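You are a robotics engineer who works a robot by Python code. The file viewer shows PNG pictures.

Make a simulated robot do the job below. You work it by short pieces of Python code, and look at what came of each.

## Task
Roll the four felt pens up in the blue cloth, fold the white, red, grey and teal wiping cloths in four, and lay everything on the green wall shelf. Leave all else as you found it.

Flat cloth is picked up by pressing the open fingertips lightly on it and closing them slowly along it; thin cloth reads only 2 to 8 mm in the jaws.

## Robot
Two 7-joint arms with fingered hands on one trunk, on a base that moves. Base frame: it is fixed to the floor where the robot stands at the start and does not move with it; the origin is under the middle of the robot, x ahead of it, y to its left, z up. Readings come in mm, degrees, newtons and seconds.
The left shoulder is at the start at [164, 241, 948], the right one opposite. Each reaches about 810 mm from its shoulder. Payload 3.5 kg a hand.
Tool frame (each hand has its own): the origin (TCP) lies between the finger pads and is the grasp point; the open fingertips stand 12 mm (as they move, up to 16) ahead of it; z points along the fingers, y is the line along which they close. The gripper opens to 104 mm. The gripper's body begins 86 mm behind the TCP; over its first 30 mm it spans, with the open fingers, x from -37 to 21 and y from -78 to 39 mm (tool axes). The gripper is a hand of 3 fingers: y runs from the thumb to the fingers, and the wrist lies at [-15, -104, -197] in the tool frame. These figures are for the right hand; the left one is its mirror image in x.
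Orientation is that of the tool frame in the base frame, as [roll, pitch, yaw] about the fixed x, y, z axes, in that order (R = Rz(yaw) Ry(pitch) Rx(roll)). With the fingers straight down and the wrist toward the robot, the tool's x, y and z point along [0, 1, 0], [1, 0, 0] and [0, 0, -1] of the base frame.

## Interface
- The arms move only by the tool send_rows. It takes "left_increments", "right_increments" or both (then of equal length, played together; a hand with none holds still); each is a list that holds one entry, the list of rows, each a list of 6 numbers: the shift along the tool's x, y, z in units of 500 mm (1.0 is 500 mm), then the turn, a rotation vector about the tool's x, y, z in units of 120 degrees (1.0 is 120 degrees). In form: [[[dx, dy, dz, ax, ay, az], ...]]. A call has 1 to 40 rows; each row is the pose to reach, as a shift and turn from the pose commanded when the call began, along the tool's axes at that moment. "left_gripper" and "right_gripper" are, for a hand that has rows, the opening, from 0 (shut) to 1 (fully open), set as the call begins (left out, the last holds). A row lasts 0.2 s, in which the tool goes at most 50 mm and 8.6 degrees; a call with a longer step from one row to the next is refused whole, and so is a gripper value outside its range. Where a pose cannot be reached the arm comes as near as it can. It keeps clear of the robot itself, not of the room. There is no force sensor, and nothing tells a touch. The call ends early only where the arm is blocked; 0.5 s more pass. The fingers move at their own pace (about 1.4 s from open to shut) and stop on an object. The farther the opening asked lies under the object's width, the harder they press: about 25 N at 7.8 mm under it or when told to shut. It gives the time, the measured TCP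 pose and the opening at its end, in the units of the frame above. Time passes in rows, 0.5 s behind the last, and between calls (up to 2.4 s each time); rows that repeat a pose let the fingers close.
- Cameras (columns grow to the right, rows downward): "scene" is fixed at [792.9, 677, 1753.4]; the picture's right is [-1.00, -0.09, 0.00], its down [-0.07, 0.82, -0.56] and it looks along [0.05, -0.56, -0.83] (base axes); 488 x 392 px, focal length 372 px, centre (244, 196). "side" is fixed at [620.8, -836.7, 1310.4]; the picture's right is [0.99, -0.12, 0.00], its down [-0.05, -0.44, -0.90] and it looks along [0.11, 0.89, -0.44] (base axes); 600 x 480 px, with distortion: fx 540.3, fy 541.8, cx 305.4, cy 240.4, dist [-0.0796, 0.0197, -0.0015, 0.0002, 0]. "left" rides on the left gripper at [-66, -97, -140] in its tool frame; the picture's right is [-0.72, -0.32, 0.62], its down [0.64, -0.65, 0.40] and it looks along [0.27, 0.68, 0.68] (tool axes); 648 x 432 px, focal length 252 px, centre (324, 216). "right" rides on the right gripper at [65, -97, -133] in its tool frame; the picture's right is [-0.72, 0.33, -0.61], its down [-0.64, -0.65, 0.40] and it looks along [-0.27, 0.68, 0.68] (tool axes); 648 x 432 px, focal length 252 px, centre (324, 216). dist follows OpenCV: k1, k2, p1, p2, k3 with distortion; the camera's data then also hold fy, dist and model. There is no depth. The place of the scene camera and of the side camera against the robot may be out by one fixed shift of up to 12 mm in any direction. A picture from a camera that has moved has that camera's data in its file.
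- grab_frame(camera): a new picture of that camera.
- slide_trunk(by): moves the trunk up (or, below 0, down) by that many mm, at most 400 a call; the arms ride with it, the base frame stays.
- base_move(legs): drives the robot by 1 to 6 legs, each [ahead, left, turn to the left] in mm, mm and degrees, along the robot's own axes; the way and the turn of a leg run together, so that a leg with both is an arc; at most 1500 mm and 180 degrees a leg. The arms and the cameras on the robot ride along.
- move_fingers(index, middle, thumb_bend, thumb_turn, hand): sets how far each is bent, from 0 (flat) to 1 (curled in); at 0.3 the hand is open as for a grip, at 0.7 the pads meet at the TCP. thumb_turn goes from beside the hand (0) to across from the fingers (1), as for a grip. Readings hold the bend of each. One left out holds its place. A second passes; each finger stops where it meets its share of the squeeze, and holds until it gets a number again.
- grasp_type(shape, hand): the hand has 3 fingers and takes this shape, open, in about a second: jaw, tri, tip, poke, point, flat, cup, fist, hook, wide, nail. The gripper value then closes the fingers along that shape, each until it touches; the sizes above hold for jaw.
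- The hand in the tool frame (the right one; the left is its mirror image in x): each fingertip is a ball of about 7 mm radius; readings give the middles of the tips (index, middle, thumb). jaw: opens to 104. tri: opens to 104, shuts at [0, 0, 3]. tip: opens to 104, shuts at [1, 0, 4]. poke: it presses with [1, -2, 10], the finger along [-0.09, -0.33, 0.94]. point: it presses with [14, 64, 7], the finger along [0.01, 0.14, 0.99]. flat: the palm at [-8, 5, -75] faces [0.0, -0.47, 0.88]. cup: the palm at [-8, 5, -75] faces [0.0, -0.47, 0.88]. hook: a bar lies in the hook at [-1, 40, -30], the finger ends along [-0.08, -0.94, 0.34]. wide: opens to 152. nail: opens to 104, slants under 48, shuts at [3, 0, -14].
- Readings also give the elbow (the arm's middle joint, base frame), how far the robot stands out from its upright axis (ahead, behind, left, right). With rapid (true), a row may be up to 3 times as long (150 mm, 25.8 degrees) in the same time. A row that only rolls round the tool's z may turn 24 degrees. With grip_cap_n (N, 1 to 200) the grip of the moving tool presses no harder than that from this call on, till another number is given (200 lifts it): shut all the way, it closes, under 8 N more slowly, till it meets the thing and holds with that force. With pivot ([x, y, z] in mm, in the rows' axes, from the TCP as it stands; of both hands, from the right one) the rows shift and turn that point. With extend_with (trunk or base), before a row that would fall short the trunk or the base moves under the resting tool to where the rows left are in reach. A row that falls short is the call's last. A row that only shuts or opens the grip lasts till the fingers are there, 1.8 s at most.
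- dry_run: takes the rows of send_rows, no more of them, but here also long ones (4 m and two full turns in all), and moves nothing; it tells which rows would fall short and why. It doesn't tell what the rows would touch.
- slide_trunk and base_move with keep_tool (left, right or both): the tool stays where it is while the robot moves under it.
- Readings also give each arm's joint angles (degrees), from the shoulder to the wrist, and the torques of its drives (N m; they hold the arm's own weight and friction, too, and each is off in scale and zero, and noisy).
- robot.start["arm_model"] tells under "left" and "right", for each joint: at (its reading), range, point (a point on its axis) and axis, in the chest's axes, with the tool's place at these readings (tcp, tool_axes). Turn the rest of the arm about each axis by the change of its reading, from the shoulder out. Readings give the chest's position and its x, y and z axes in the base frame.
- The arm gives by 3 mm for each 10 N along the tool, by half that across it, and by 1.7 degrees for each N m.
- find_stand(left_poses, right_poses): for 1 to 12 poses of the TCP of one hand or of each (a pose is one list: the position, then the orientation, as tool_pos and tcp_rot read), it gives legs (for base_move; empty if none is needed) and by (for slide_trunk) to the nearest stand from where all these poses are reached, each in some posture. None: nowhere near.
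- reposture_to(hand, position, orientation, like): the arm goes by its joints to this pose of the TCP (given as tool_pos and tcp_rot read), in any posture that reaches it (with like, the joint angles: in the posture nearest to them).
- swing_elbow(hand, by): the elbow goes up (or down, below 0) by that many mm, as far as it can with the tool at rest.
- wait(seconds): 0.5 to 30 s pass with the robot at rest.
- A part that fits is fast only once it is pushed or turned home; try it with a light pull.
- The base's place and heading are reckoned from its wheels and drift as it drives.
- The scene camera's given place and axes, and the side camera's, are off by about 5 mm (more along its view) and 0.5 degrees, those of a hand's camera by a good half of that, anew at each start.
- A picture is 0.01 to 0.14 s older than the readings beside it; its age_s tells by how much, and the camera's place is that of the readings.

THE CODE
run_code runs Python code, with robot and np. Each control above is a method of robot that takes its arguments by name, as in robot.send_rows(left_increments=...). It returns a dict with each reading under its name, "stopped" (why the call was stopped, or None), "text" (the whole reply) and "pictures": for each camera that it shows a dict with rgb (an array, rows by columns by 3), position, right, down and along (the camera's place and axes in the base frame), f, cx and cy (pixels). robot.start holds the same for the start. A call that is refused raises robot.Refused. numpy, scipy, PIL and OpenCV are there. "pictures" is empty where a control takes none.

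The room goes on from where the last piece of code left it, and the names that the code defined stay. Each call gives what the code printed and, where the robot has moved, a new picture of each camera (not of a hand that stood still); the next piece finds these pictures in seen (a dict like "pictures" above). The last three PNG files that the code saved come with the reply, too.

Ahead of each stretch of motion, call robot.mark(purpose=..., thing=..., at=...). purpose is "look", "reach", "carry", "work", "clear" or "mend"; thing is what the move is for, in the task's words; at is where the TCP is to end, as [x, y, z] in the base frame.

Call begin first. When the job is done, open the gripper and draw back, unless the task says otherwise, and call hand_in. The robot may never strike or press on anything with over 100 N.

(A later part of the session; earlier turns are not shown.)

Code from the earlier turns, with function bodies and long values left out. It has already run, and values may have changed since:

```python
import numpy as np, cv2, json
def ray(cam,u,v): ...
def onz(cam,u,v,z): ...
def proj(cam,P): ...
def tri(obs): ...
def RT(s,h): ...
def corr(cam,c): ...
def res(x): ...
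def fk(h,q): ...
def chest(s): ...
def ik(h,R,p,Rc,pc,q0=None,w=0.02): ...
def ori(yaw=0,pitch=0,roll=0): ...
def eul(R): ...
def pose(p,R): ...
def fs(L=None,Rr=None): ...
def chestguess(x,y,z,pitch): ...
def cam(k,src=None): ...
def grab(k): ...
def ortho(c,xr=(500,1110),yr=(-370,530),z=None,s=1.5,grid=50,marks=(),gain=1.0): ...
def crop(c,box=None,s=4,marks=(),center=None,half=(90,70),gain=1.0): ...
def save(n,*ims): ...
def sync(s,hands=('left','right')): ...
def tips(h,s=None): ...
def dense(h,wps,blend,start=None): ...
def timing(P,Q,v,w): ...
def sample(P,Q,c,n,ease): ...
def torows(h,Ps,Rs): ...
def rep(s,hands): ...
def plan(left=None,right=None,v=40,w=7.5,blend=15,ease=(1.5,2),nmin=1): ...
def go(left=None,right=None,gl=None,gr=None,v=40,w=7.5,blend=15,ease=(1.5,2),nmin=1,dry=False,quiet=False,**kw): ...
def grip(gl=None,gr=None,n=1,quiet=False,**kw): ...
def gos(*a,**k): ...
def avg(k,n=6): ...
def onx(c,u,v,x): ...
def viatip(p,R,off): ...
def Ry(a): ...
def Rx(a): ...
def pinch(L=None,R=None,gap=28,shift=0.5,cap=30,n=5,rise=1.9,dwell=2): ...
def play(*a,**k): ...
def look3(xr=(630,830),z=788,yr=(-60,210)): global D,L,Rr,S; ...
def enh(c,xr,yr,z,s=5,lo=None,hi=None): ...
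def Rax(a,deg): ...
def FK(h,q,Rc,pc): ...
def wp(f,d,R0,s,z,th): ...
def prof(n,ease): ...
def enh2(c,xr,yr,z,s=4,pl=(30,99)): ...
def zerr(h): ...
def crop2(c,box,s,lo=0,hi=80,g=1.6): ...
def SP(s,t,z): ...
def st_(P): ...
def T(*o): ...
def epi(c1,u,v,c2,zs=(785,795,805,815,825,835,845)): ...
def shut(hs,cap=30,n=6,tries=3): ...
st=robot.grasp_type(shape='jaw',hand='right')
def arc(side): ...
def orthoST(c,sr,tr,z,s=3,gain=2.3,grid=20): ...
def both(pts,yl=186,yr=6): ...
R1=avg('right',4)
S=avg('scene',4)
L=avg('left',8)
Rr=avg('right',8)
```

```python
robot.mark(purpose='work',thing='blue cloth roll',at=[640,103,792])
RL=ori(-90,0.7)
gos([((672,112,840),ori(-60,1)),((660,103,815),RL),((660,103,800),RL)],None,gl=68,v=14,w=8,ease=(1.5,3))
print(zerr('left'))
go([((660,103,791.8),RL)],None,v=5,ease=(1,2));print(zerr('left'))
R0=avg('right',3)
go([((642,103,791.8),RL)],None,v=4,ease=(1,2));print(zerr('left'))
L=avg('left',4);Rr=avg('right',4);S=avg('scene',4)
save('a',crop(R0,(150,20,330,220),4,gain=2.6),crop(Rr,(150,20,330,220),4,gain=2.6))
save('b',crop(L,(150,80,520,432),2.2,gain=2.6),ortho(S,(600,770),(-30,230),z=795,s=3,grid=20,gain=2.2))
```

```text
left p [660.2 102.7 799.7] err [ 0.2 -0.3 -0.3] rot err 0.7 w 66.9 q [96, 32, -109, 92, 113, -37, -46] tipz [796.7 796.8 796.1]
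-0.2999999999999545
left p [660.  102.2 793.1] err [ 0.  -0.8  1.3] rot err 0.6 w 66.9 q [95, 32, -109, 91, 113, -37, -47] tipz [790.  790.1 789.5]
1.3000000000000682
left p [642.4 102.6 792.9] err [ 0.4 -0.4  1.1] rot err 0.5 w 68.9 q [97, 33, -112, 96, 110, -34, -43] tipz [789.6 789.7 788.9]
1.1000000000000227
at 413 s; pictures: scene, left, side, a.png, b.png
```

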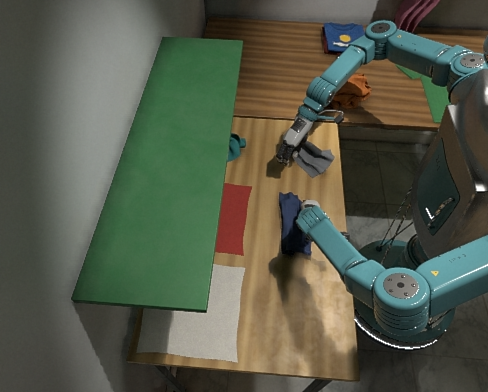

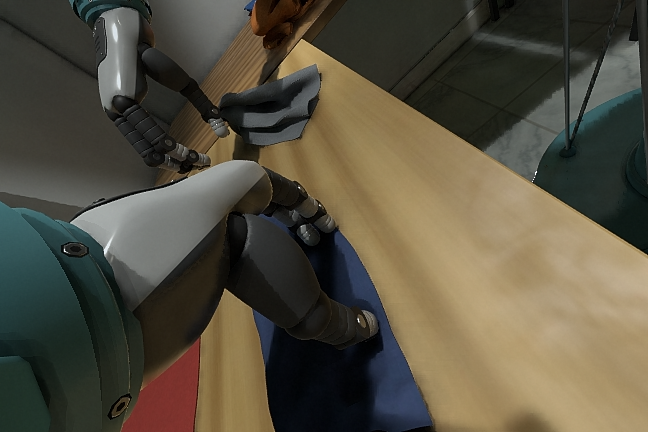

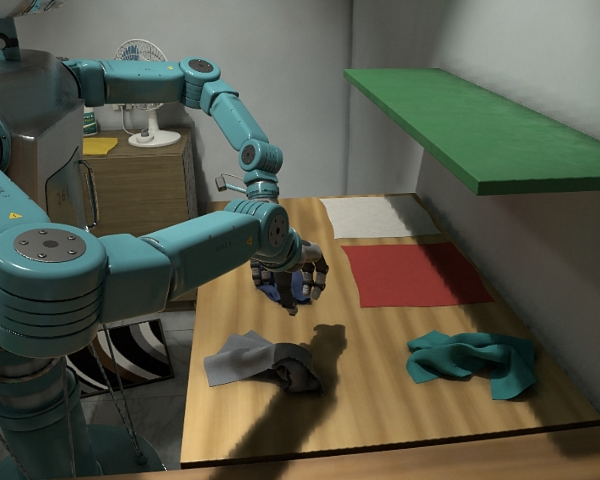

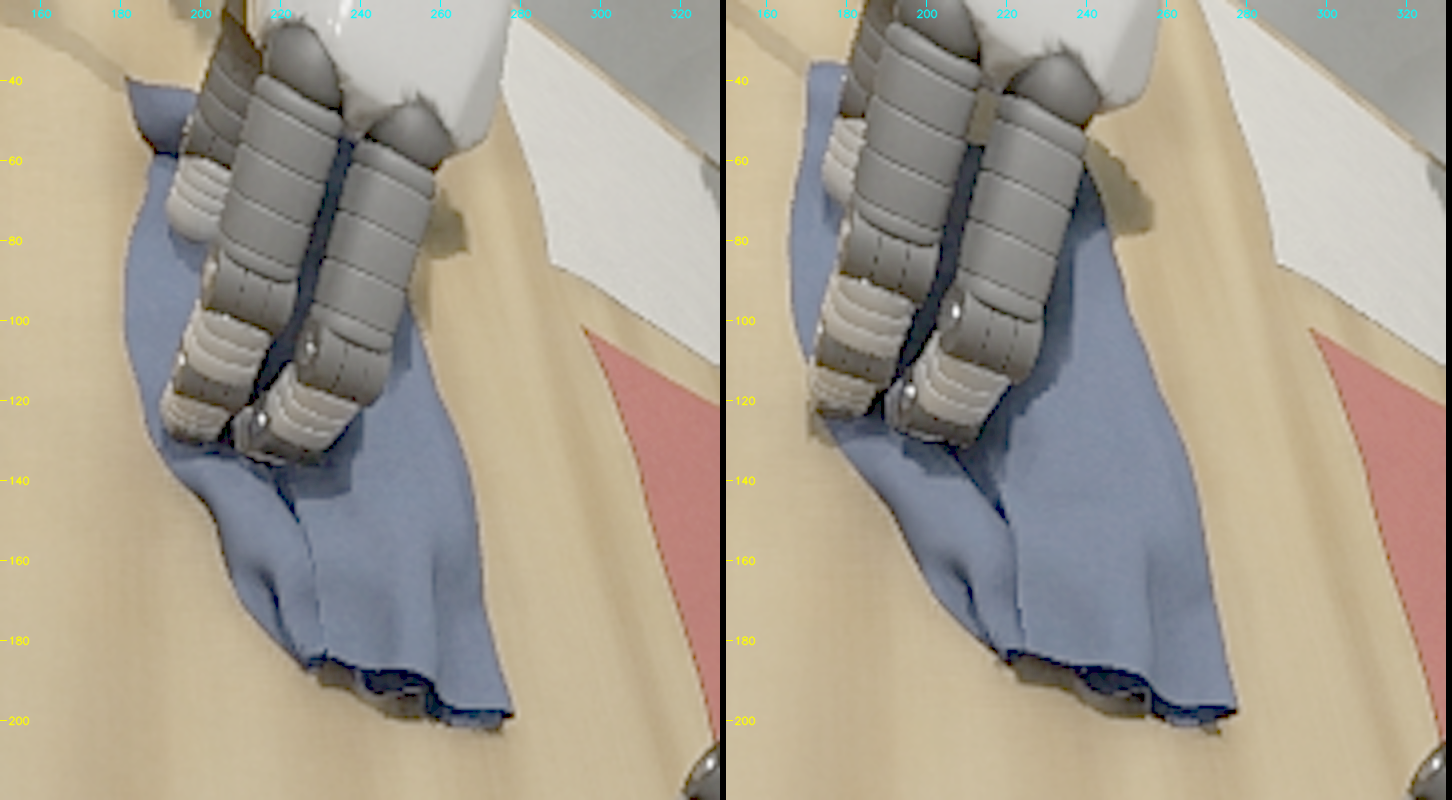

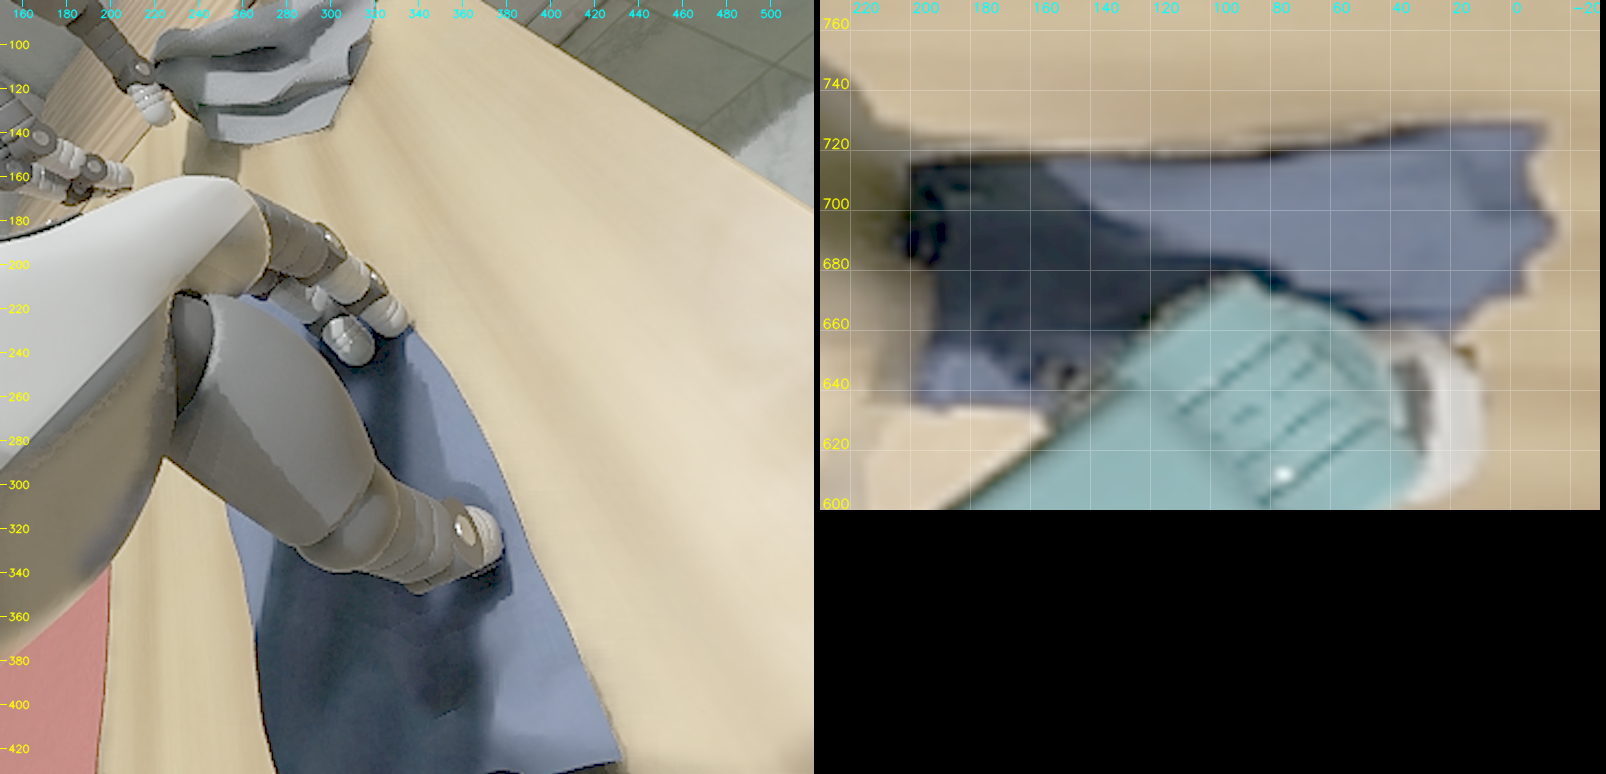

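```python
R0=Rr;S0=S
go([((632,103,791.8),RL)],None,v=4,ease=(1,2));print(zerr('left'))
Rr=avg('right',4);S=avg('scene',4)
save('a',crop(R0,(150,20,330,220),4,gain=2.6),crop(Rr,(150,20,330,220),4,gain=2.6))
save('b',ortho(S0,(600,770),(-30,230),z=795,s=3,grid=20,gain=2.2),ortho(S,(600,770),(-30,230),z=795,s=3,grid=20,gain=2.2))
```

```text
left p [633.  102.5 793.4] err [ 1.  -0.5  1.6] rot err 0.6 w 48.7 q [98, 33, -113, 99, 108, -33, -40] tipz [790.6 789.4 789.8]
1.6000000000000227
at 414 s; pictures: scene, left, side, a.png, b.png
```

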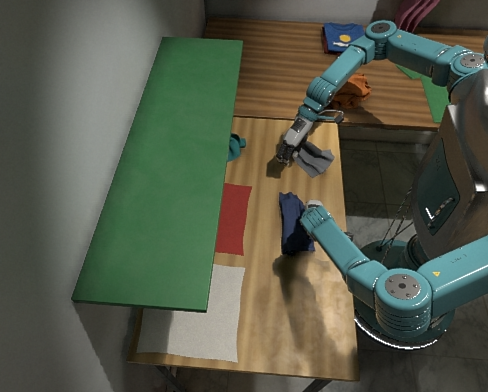

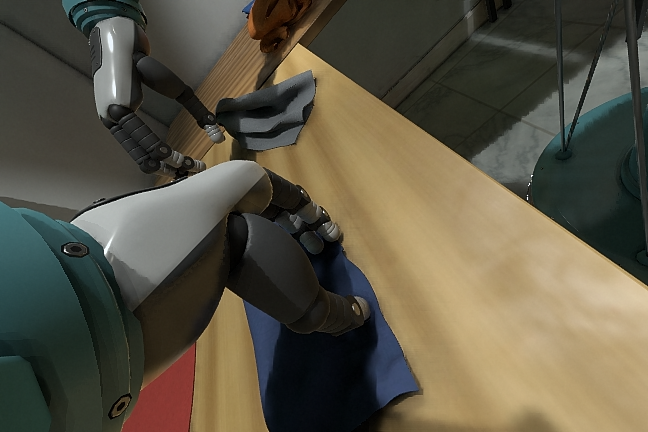

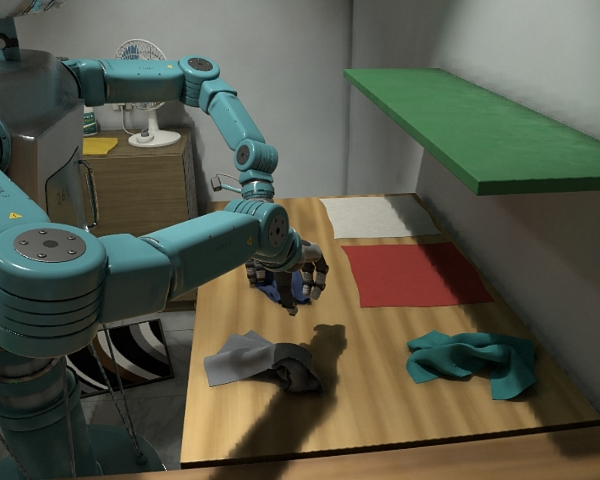

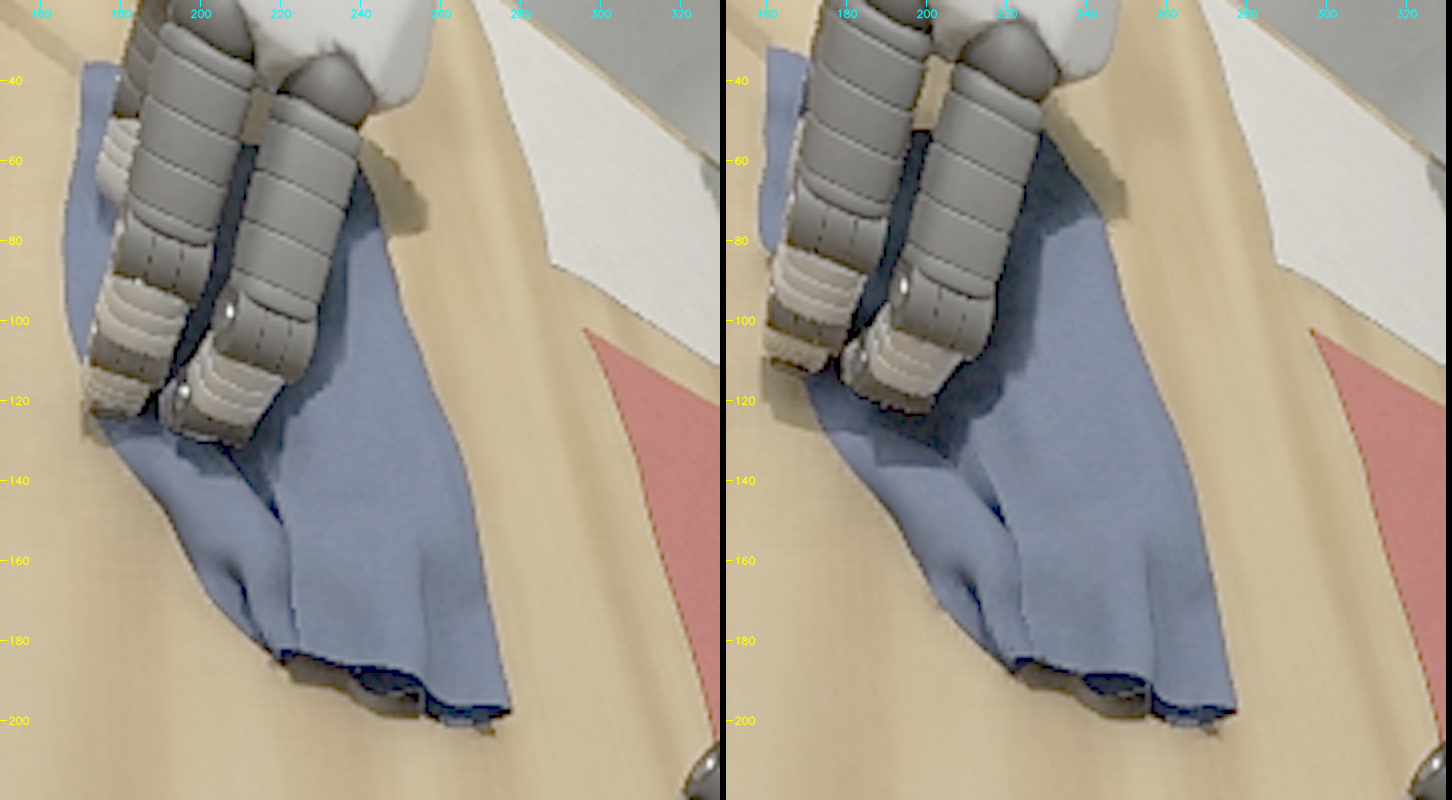

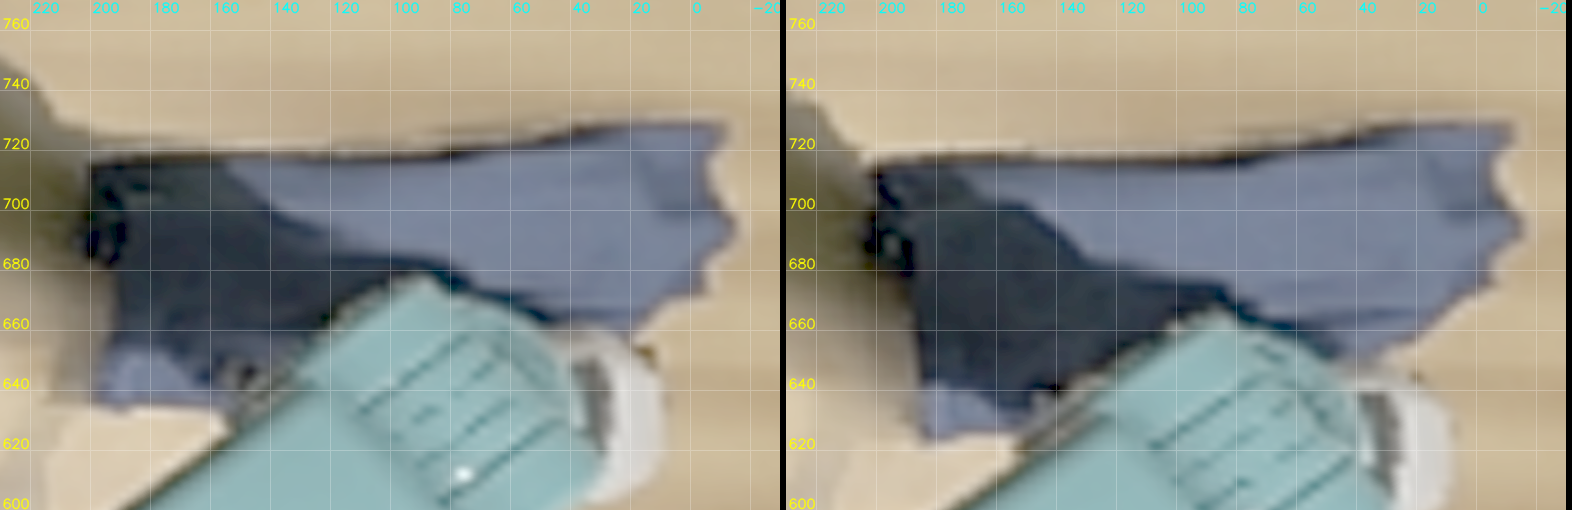

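```python
go([((632,103,806),RL)],None,gl=56,v=6,quiet=True)
gos([((636,140,840),ori(-80,2)),((645,170,852),ori(-70,3))],[((680,-50,850),ori(62,4)),((660,-5,850),ori(72,2))],gl=0,gr=0,v=20,w=6)
look3(xr=(590,760),z=785,yr=(-30,230))
save('c',crop(L,center=(680,100,790),half=(130,150),s=3,gain=2.6),crop(Rr,center=(680,80,790),half=(130,150),s=3,gain=2.6))
```

```text
left p [644.7 170.2 851.7] err [-0.3  0.2 -0.3] rot err 0.5 w 0.0 q [111, 48, -120, 113, 97, -27, -14] tipz [847.6 848.3 848.2]
right p [658.9  -4.4 850.4] err [-1.1  0.6  0.4] rot err 0.2 w 0.0 q [88, 39, -90, 106, 82, -46, -6] tipz [847.  847.4 848.2]
at 417 s; pictures: scene, right, left, side, a.png, b.png, c.png
```

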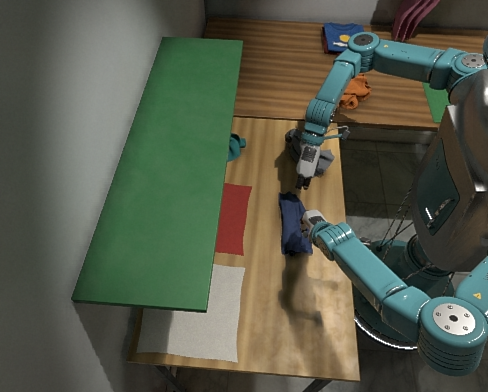

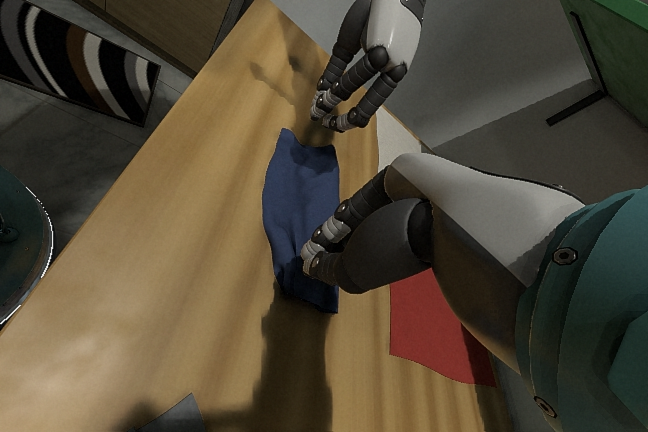

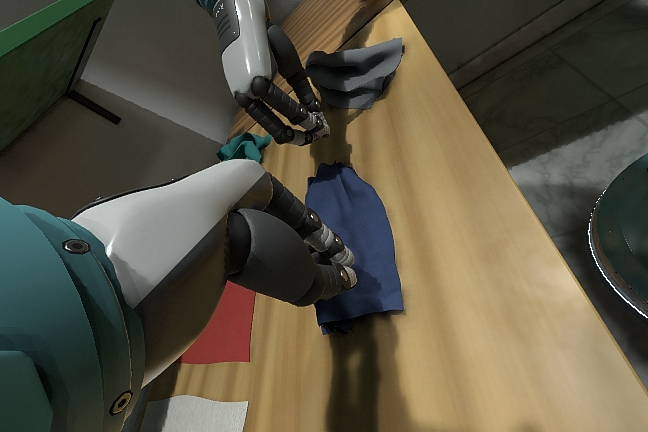

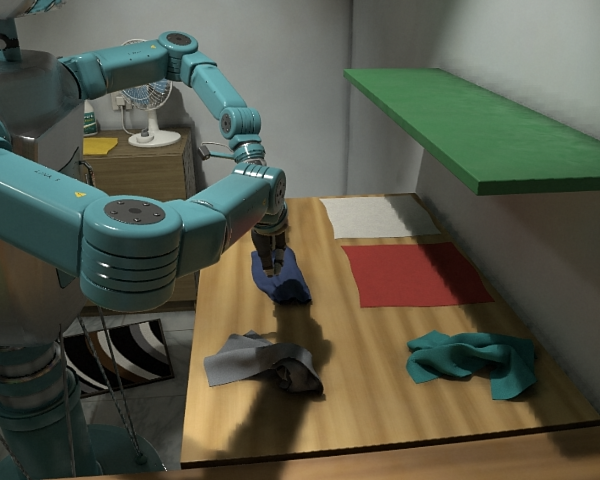

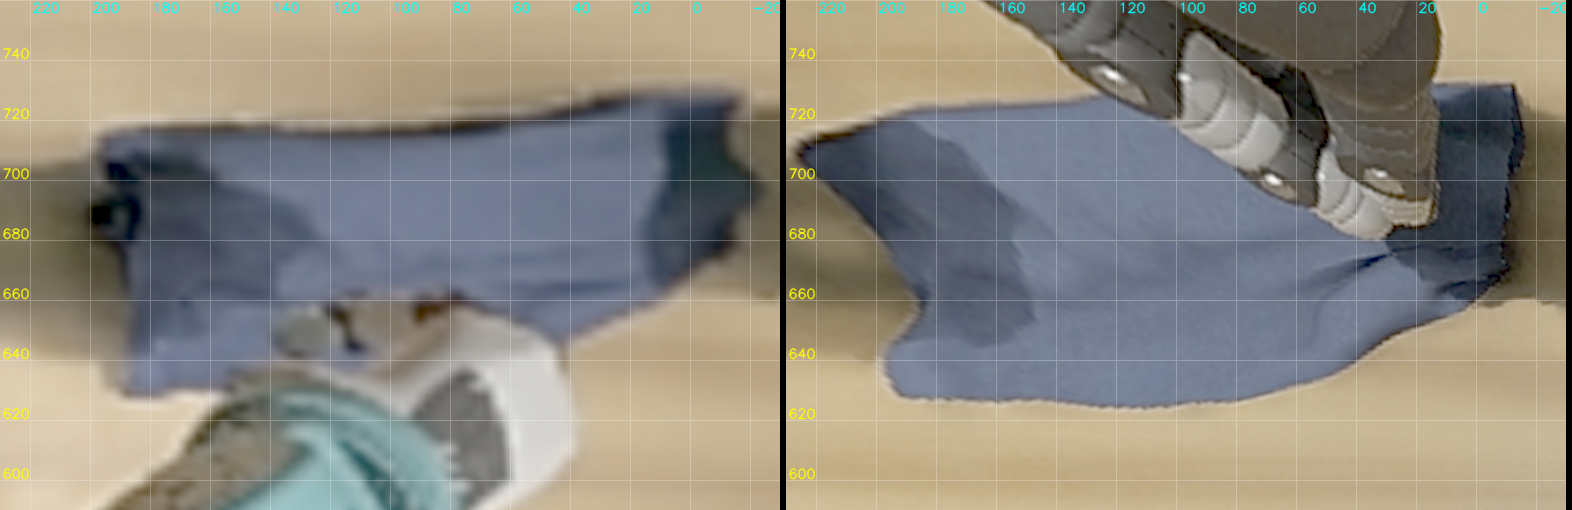

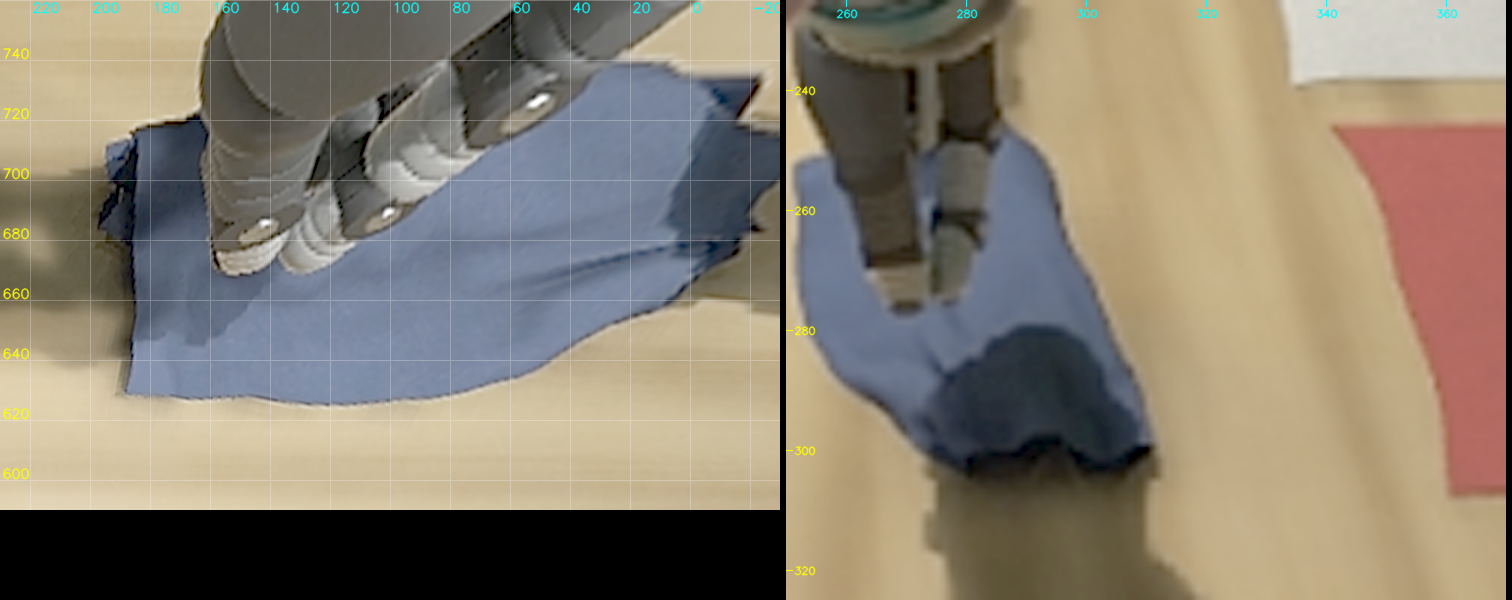

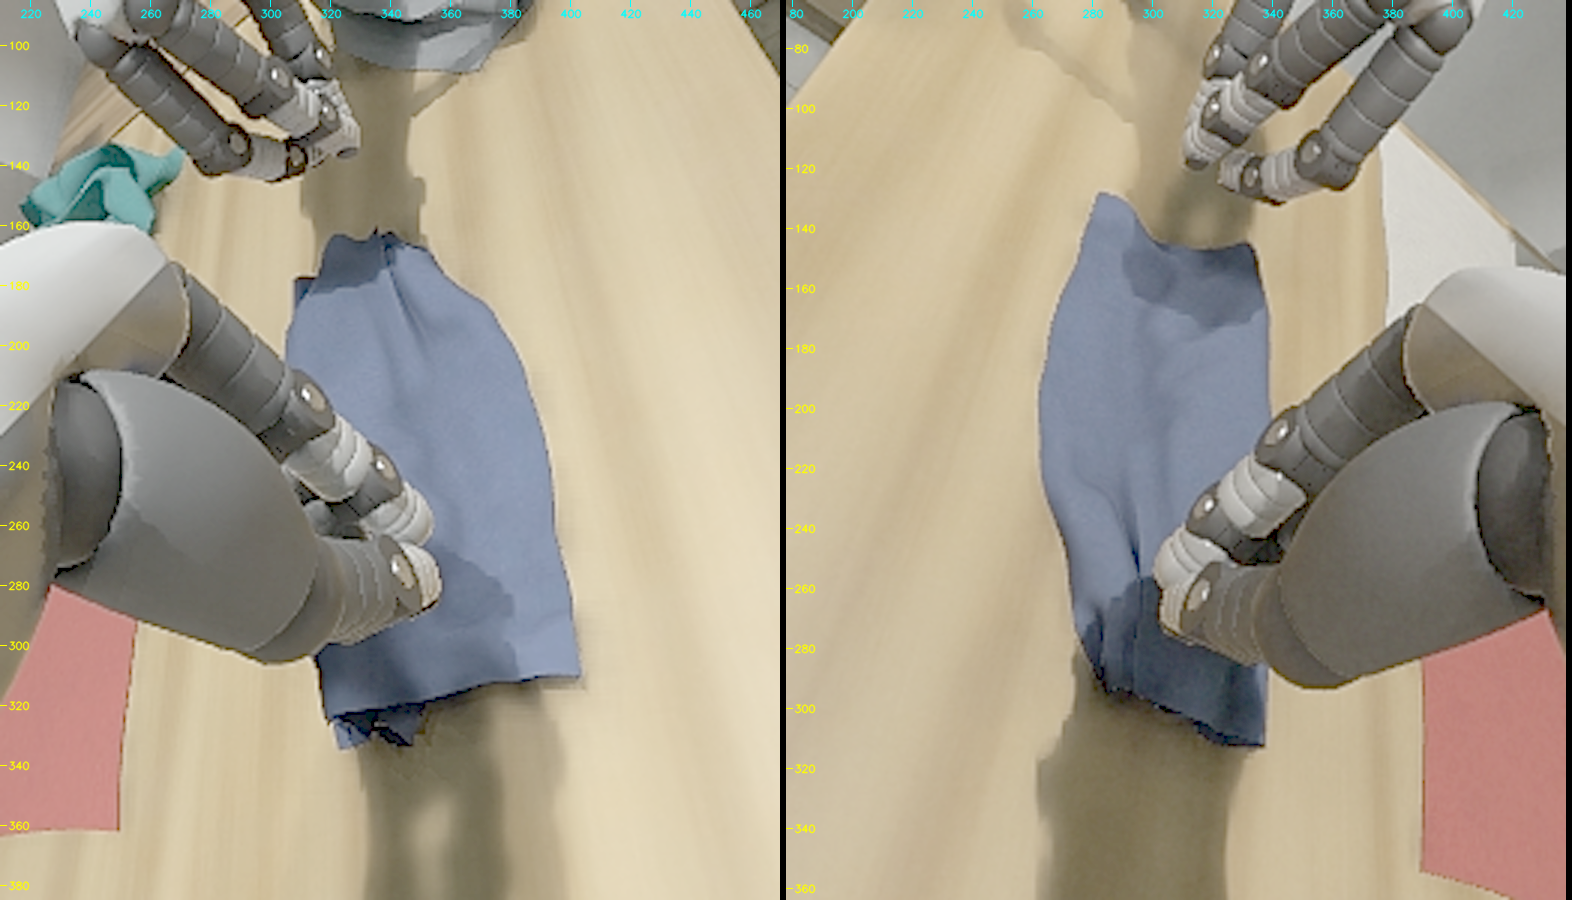

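```python
RL=ori(-70,0.7);RR=ori(72,0.7)
gos([((642,160,815),RL),((642,160,800),RL)],[((660,20,815),RR),((660,22,800),RR)],v=14,w=6,ease=(1.5,3))
print(zerr('left'),zerr('right'))
go([((642,160,792.2),RL)],[((660,22,791.4),RR)],v=5,ease=(1,2));print(zerr('left'),zerr('right'))
go([((632,161,792.2),RL)],[((632,19,791.4),RR)],v=4,ease=(1,2));print(zerr('left'),zerr('right'))
look3(xr=(590,760),z=790,yr=(-30,230))
```

```text
left p [642.4 159.8 799.2] err [ 0.4 -0.2 -0.8] rot err 0.8 w 0.0 q [106, 42, -124, 108, 88, -22, -8] tipz [797.4 796.7 799.4]
right p [658.4  22.2 799.6] err [-1.6  0.2 -0.4] rot err 0.5 w 0.0 q [83, 32, -93, 99, 76, -43, -5] tipz [795.1 797.5 799.2]
-0.800530215852973 -0.4000520759734627
left p [642.4 159.6 791.9] err [ 0.4 -0.4 -0.3] rot err 0.8 w 0.0 q [104, 42, -124, 108, 87, -21, -7] tipz [789.9 789.4 792.1]
right p [658.1  22.6 791.3] err [-1.9  0.6 -0.1] rot err 0.4 w 0.0 q [82, 32, -93, 98, 76, -42, -5] tipz [786.9 789.2 790.9]
-0.3000000000000682 -0.10000000000002274
left p [632.6 160.9 792. ] err [ 0.6 -0.1 -0.2] rot err 0.9 w 0.0 q [105, 43, -124, 110, 83, -21, -3] tipz [790.  789.5 792.3]
right p [630.   19.3 791.5] err [-2.   0.3  0.1] rot err 0.4 w 0.0 q [81, 35, -93, 106, 70, -43, 2] tipz [787.  789.4 791.1]
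-0.20000000000004547 0.10000000000002274
at 422 s; pictures: scene, right, left, side, a.png, b.png
```

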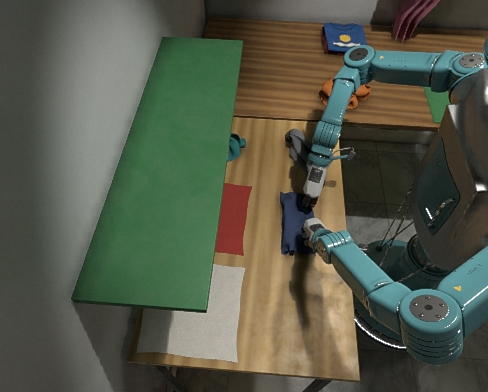

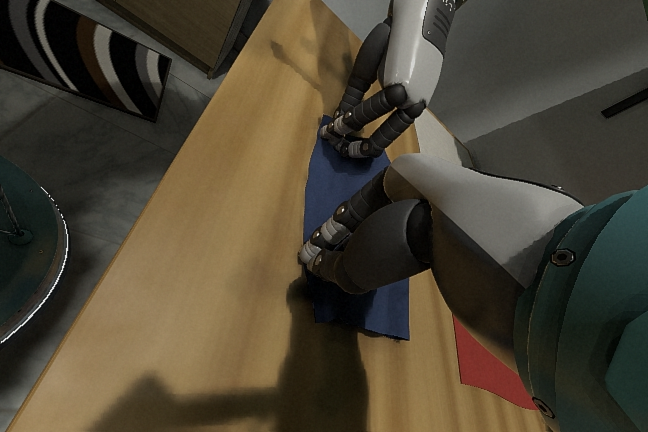

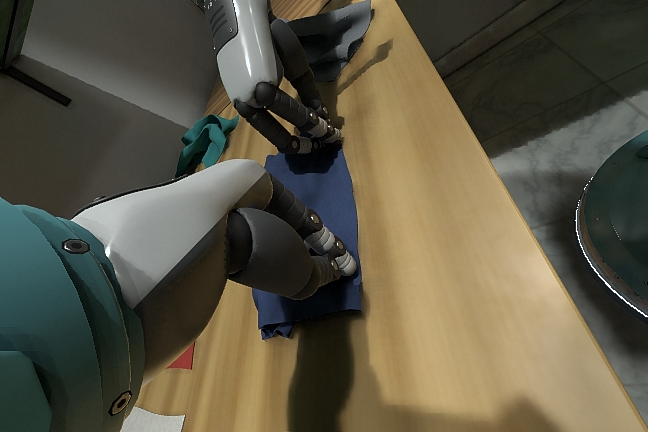

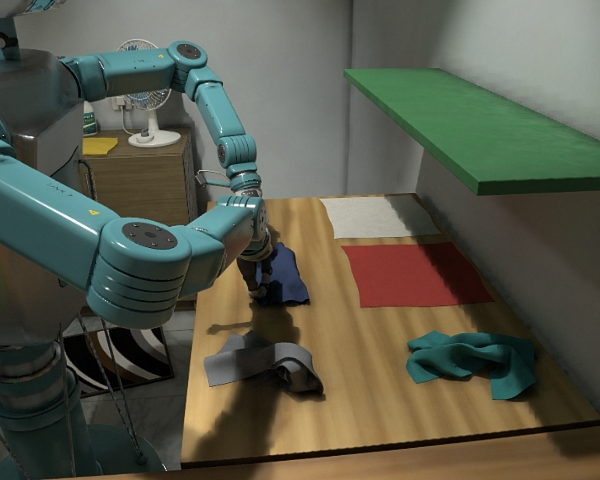

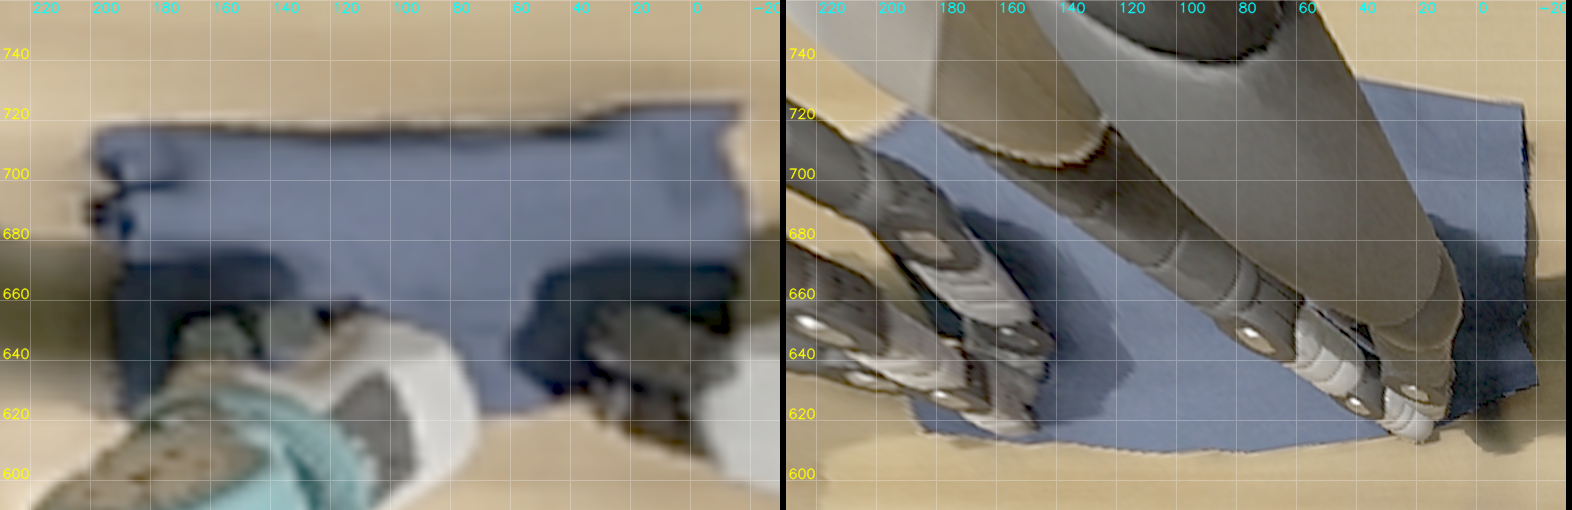

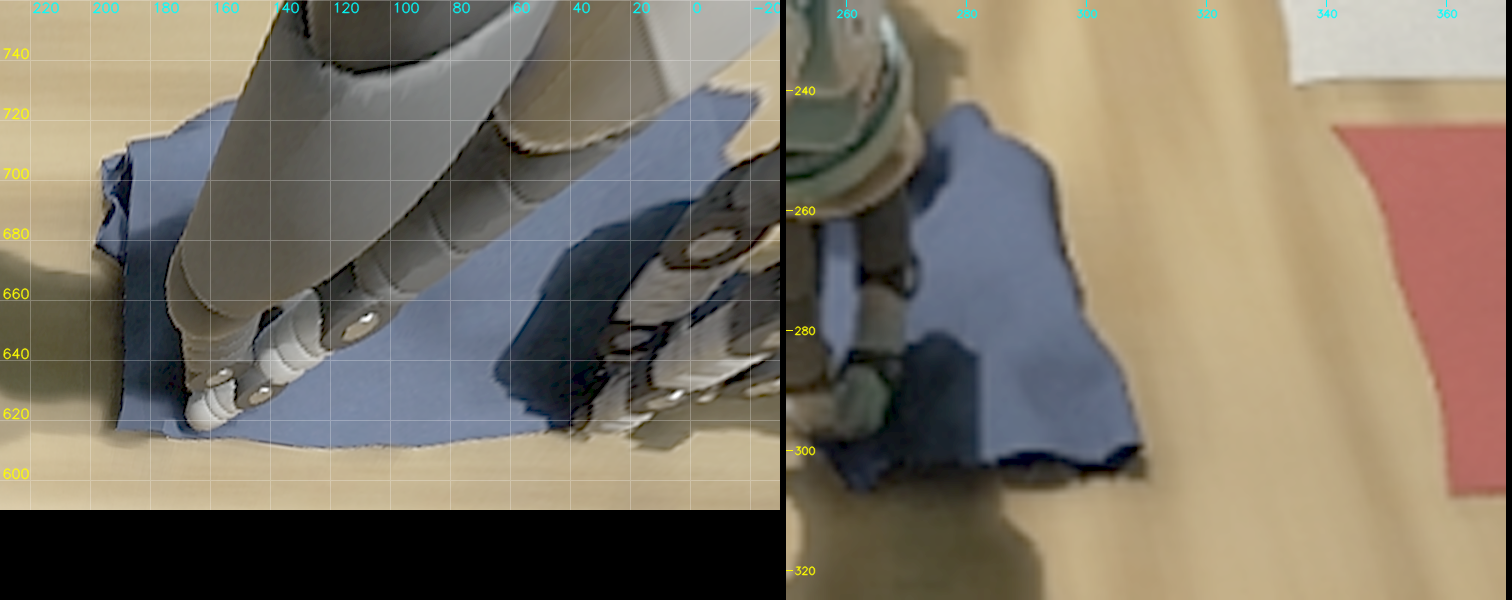

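```python
robot.mark(purpose='reach',thing='blue cloth roll',at=[694,183,792])
RL=ori(8,0.7);RR=ori(2,0.7)
gos([((634,163,822),ori(-62,1)),((668,183,842),ori(-25,1)),((693,184,835),RL)],[((634,17,822),ori(64,1)),((668,0,842),ori(30,1)),((697,-1,835),RR)],gl=33,gr=37,v=16,w=7)
look3(xr=(600,770),z=792,yr=(-40,220))
save('c',crop(L,(280,20,648,400),2.1,gain=2.6),crop(Rr,(0,20,360,400),2.1,gain=2.6))
```

```text
left p [692.8 183.9 835.2] err [-0.2 -0.1  0.2] rot err 0.5 w 31.4 q [94, 37, -102, 116, 39, -80, 97] tipz [831.1 830.7 832.2]
right p [695.9  -0.9 834.4] err [-1.1  0.1 -0.6] rot err 0.5 w 33.3 q [79, 25, -84, 108, 33, -86, 80] tipz [830.5 830.3 831.6]
at 426 s; pictures: scene, right, left, side, a.png, b.png, c.png
```

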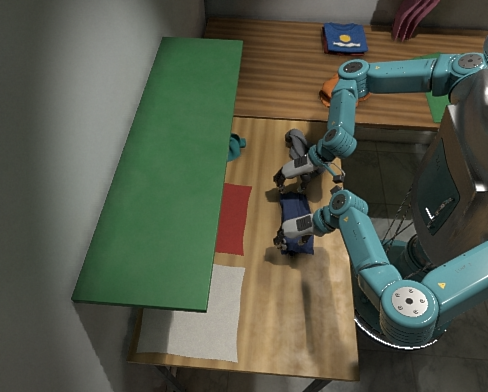

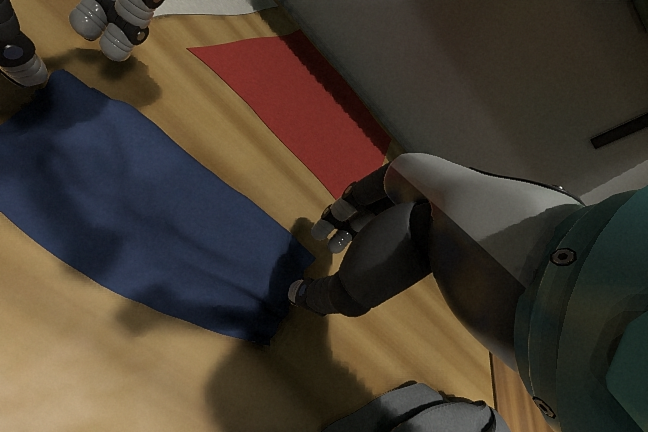

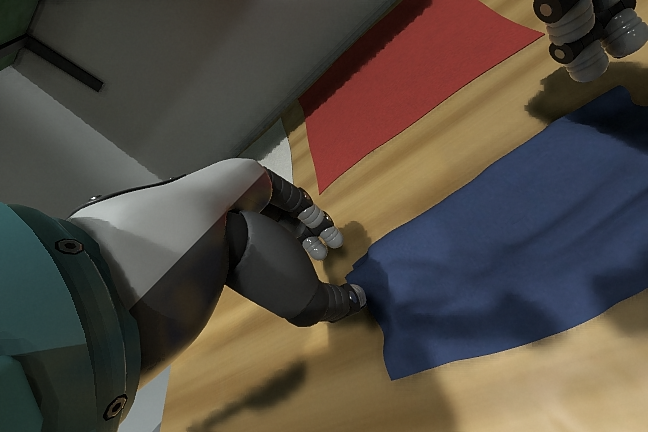

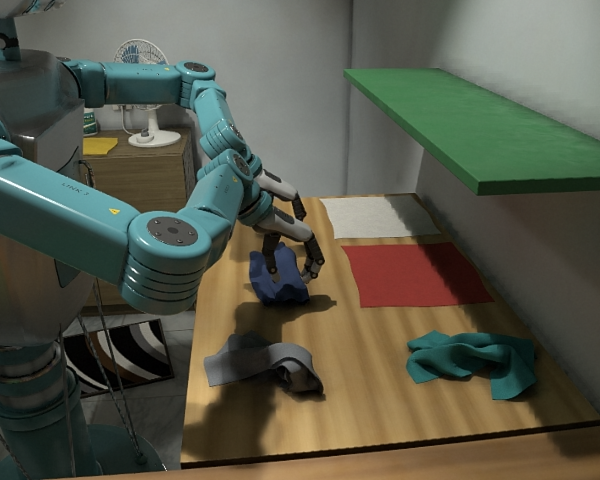

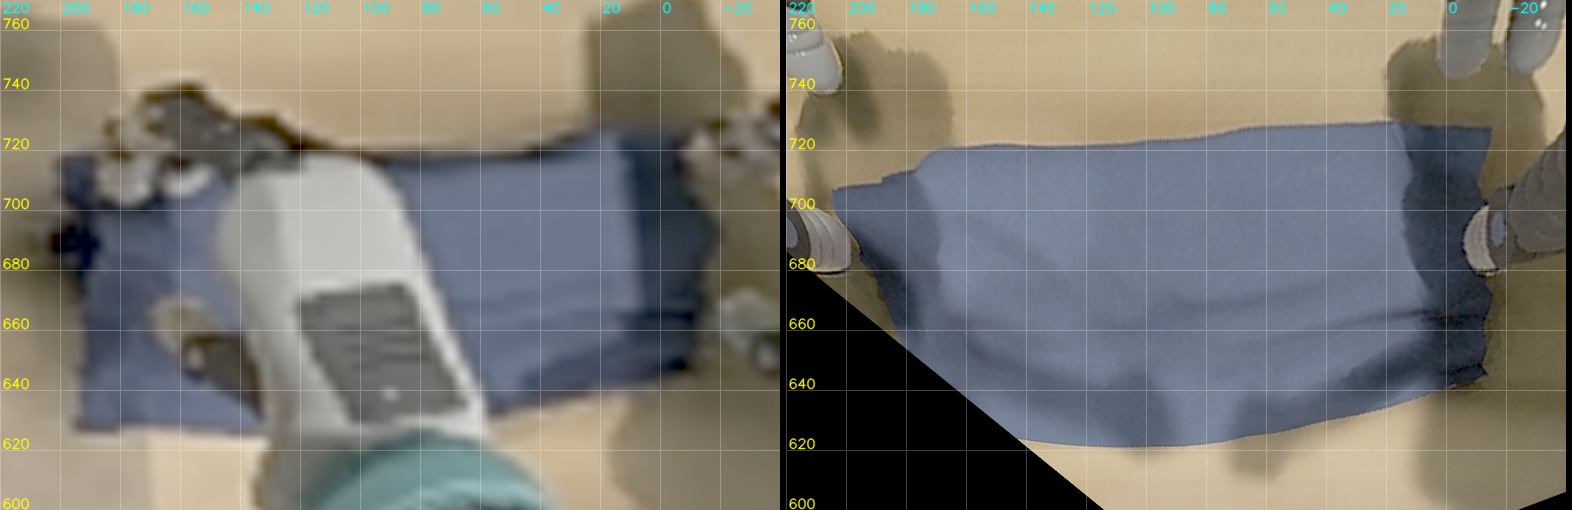

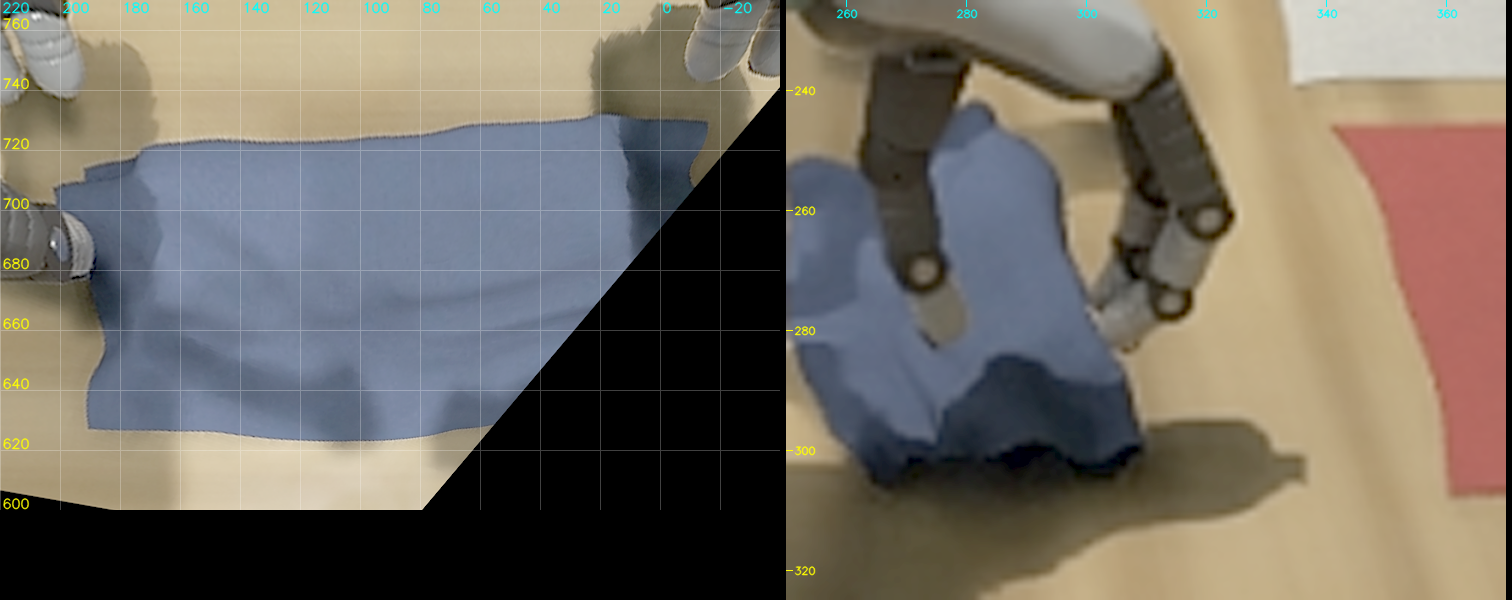

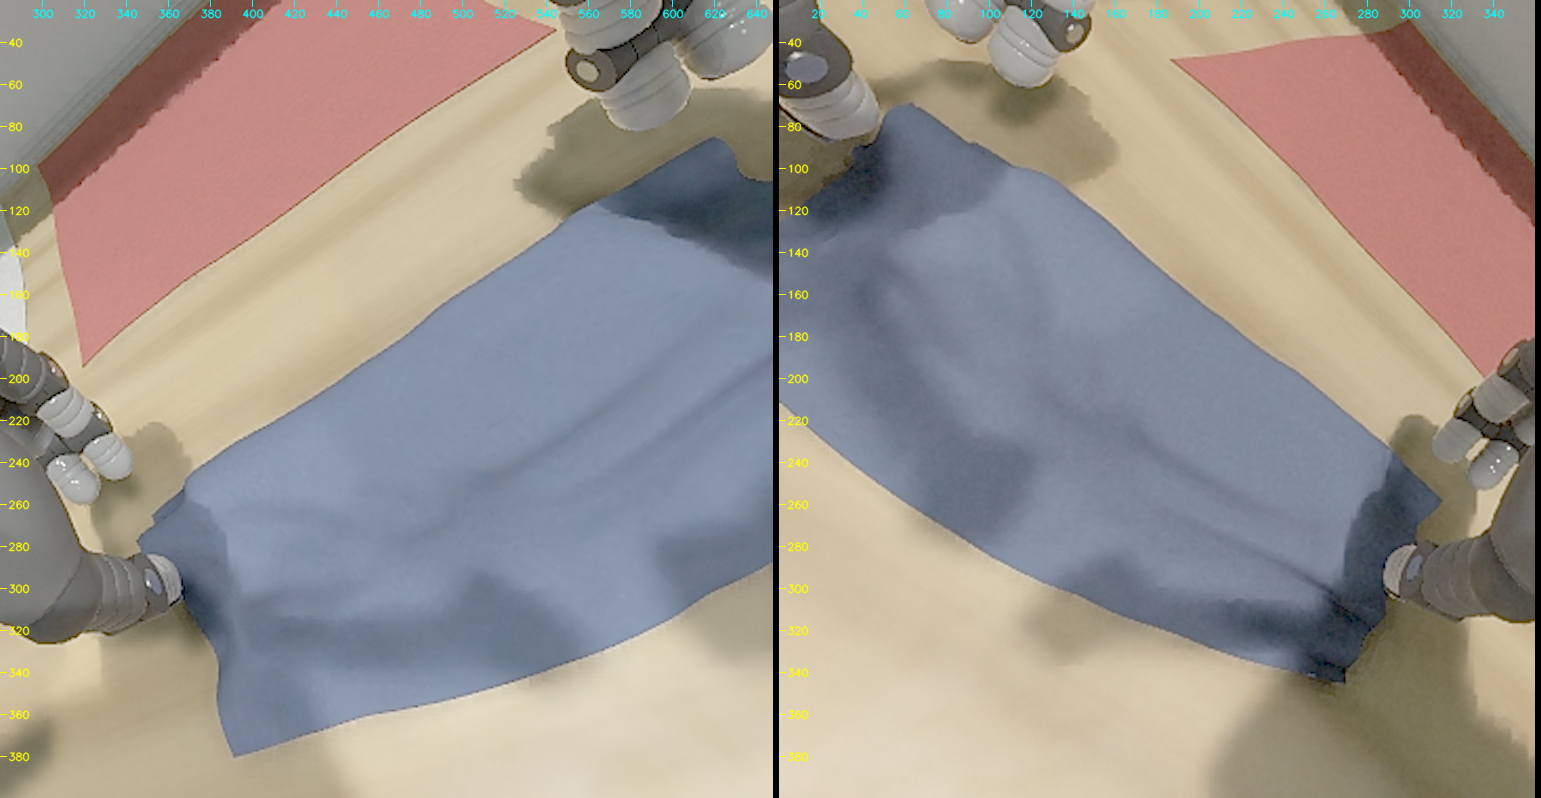

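```python
RL=ori(12,0.7);RR=ori(4,0.7)
for z in (812,802,797):
    go([((692,184,z+.8),RL)],[((698,-1,z),RR)],v=8,w=3,ease=(1,2),quiet=True)
    e=(zerr('left'),zerr('right'));print(z,np.round(e,1))
    if max(e)>1.3: break
else:
    go([((692,184,792.4),RL)],[((698,-1,791.6),RR)],v=4,ease=(1,2));print(zerr('left'),zerr('right'))
L=avg('left',4);Rr=avg('right',4)
save('a',crop(L,(270,170,480,390),3.6,gain=2.6),crop(Rr,(170,170,380,390),3.6,gain=2.6))
print(tips('left'),tips('right'))
```

```text
812 [-0.5 -0.8]
802 [-0.4 -0.4]
797 [-0.4 -0.2]
left p [692.1 184.  793.4] err [0.1 0.  1. ] rot err 0.6 w 31.6 q [90, 34, -105, 112, 34, -79, 103] tipz [789.4 788.9 790.4]
right p [697.4  -1.1 792.5] err [-0.6 -0.1  0.9] rot err 0.4 w 33.3 q [75, 25, -86, 105, 28, -81, 79] tipz [788.6 788.4 789.6]
1.0 0.8999999999999773
[[715.9 182.5 789.4]
 [713.6 199.3 788.9]
 [669.7 179.1 790.4]] [[721.    6.4 788.6]
 [722.6  -9.9 788.4]
 [670.2  -3.5 789.6]]
at 430 s; pictures: scene, right, left, side, a.png
```

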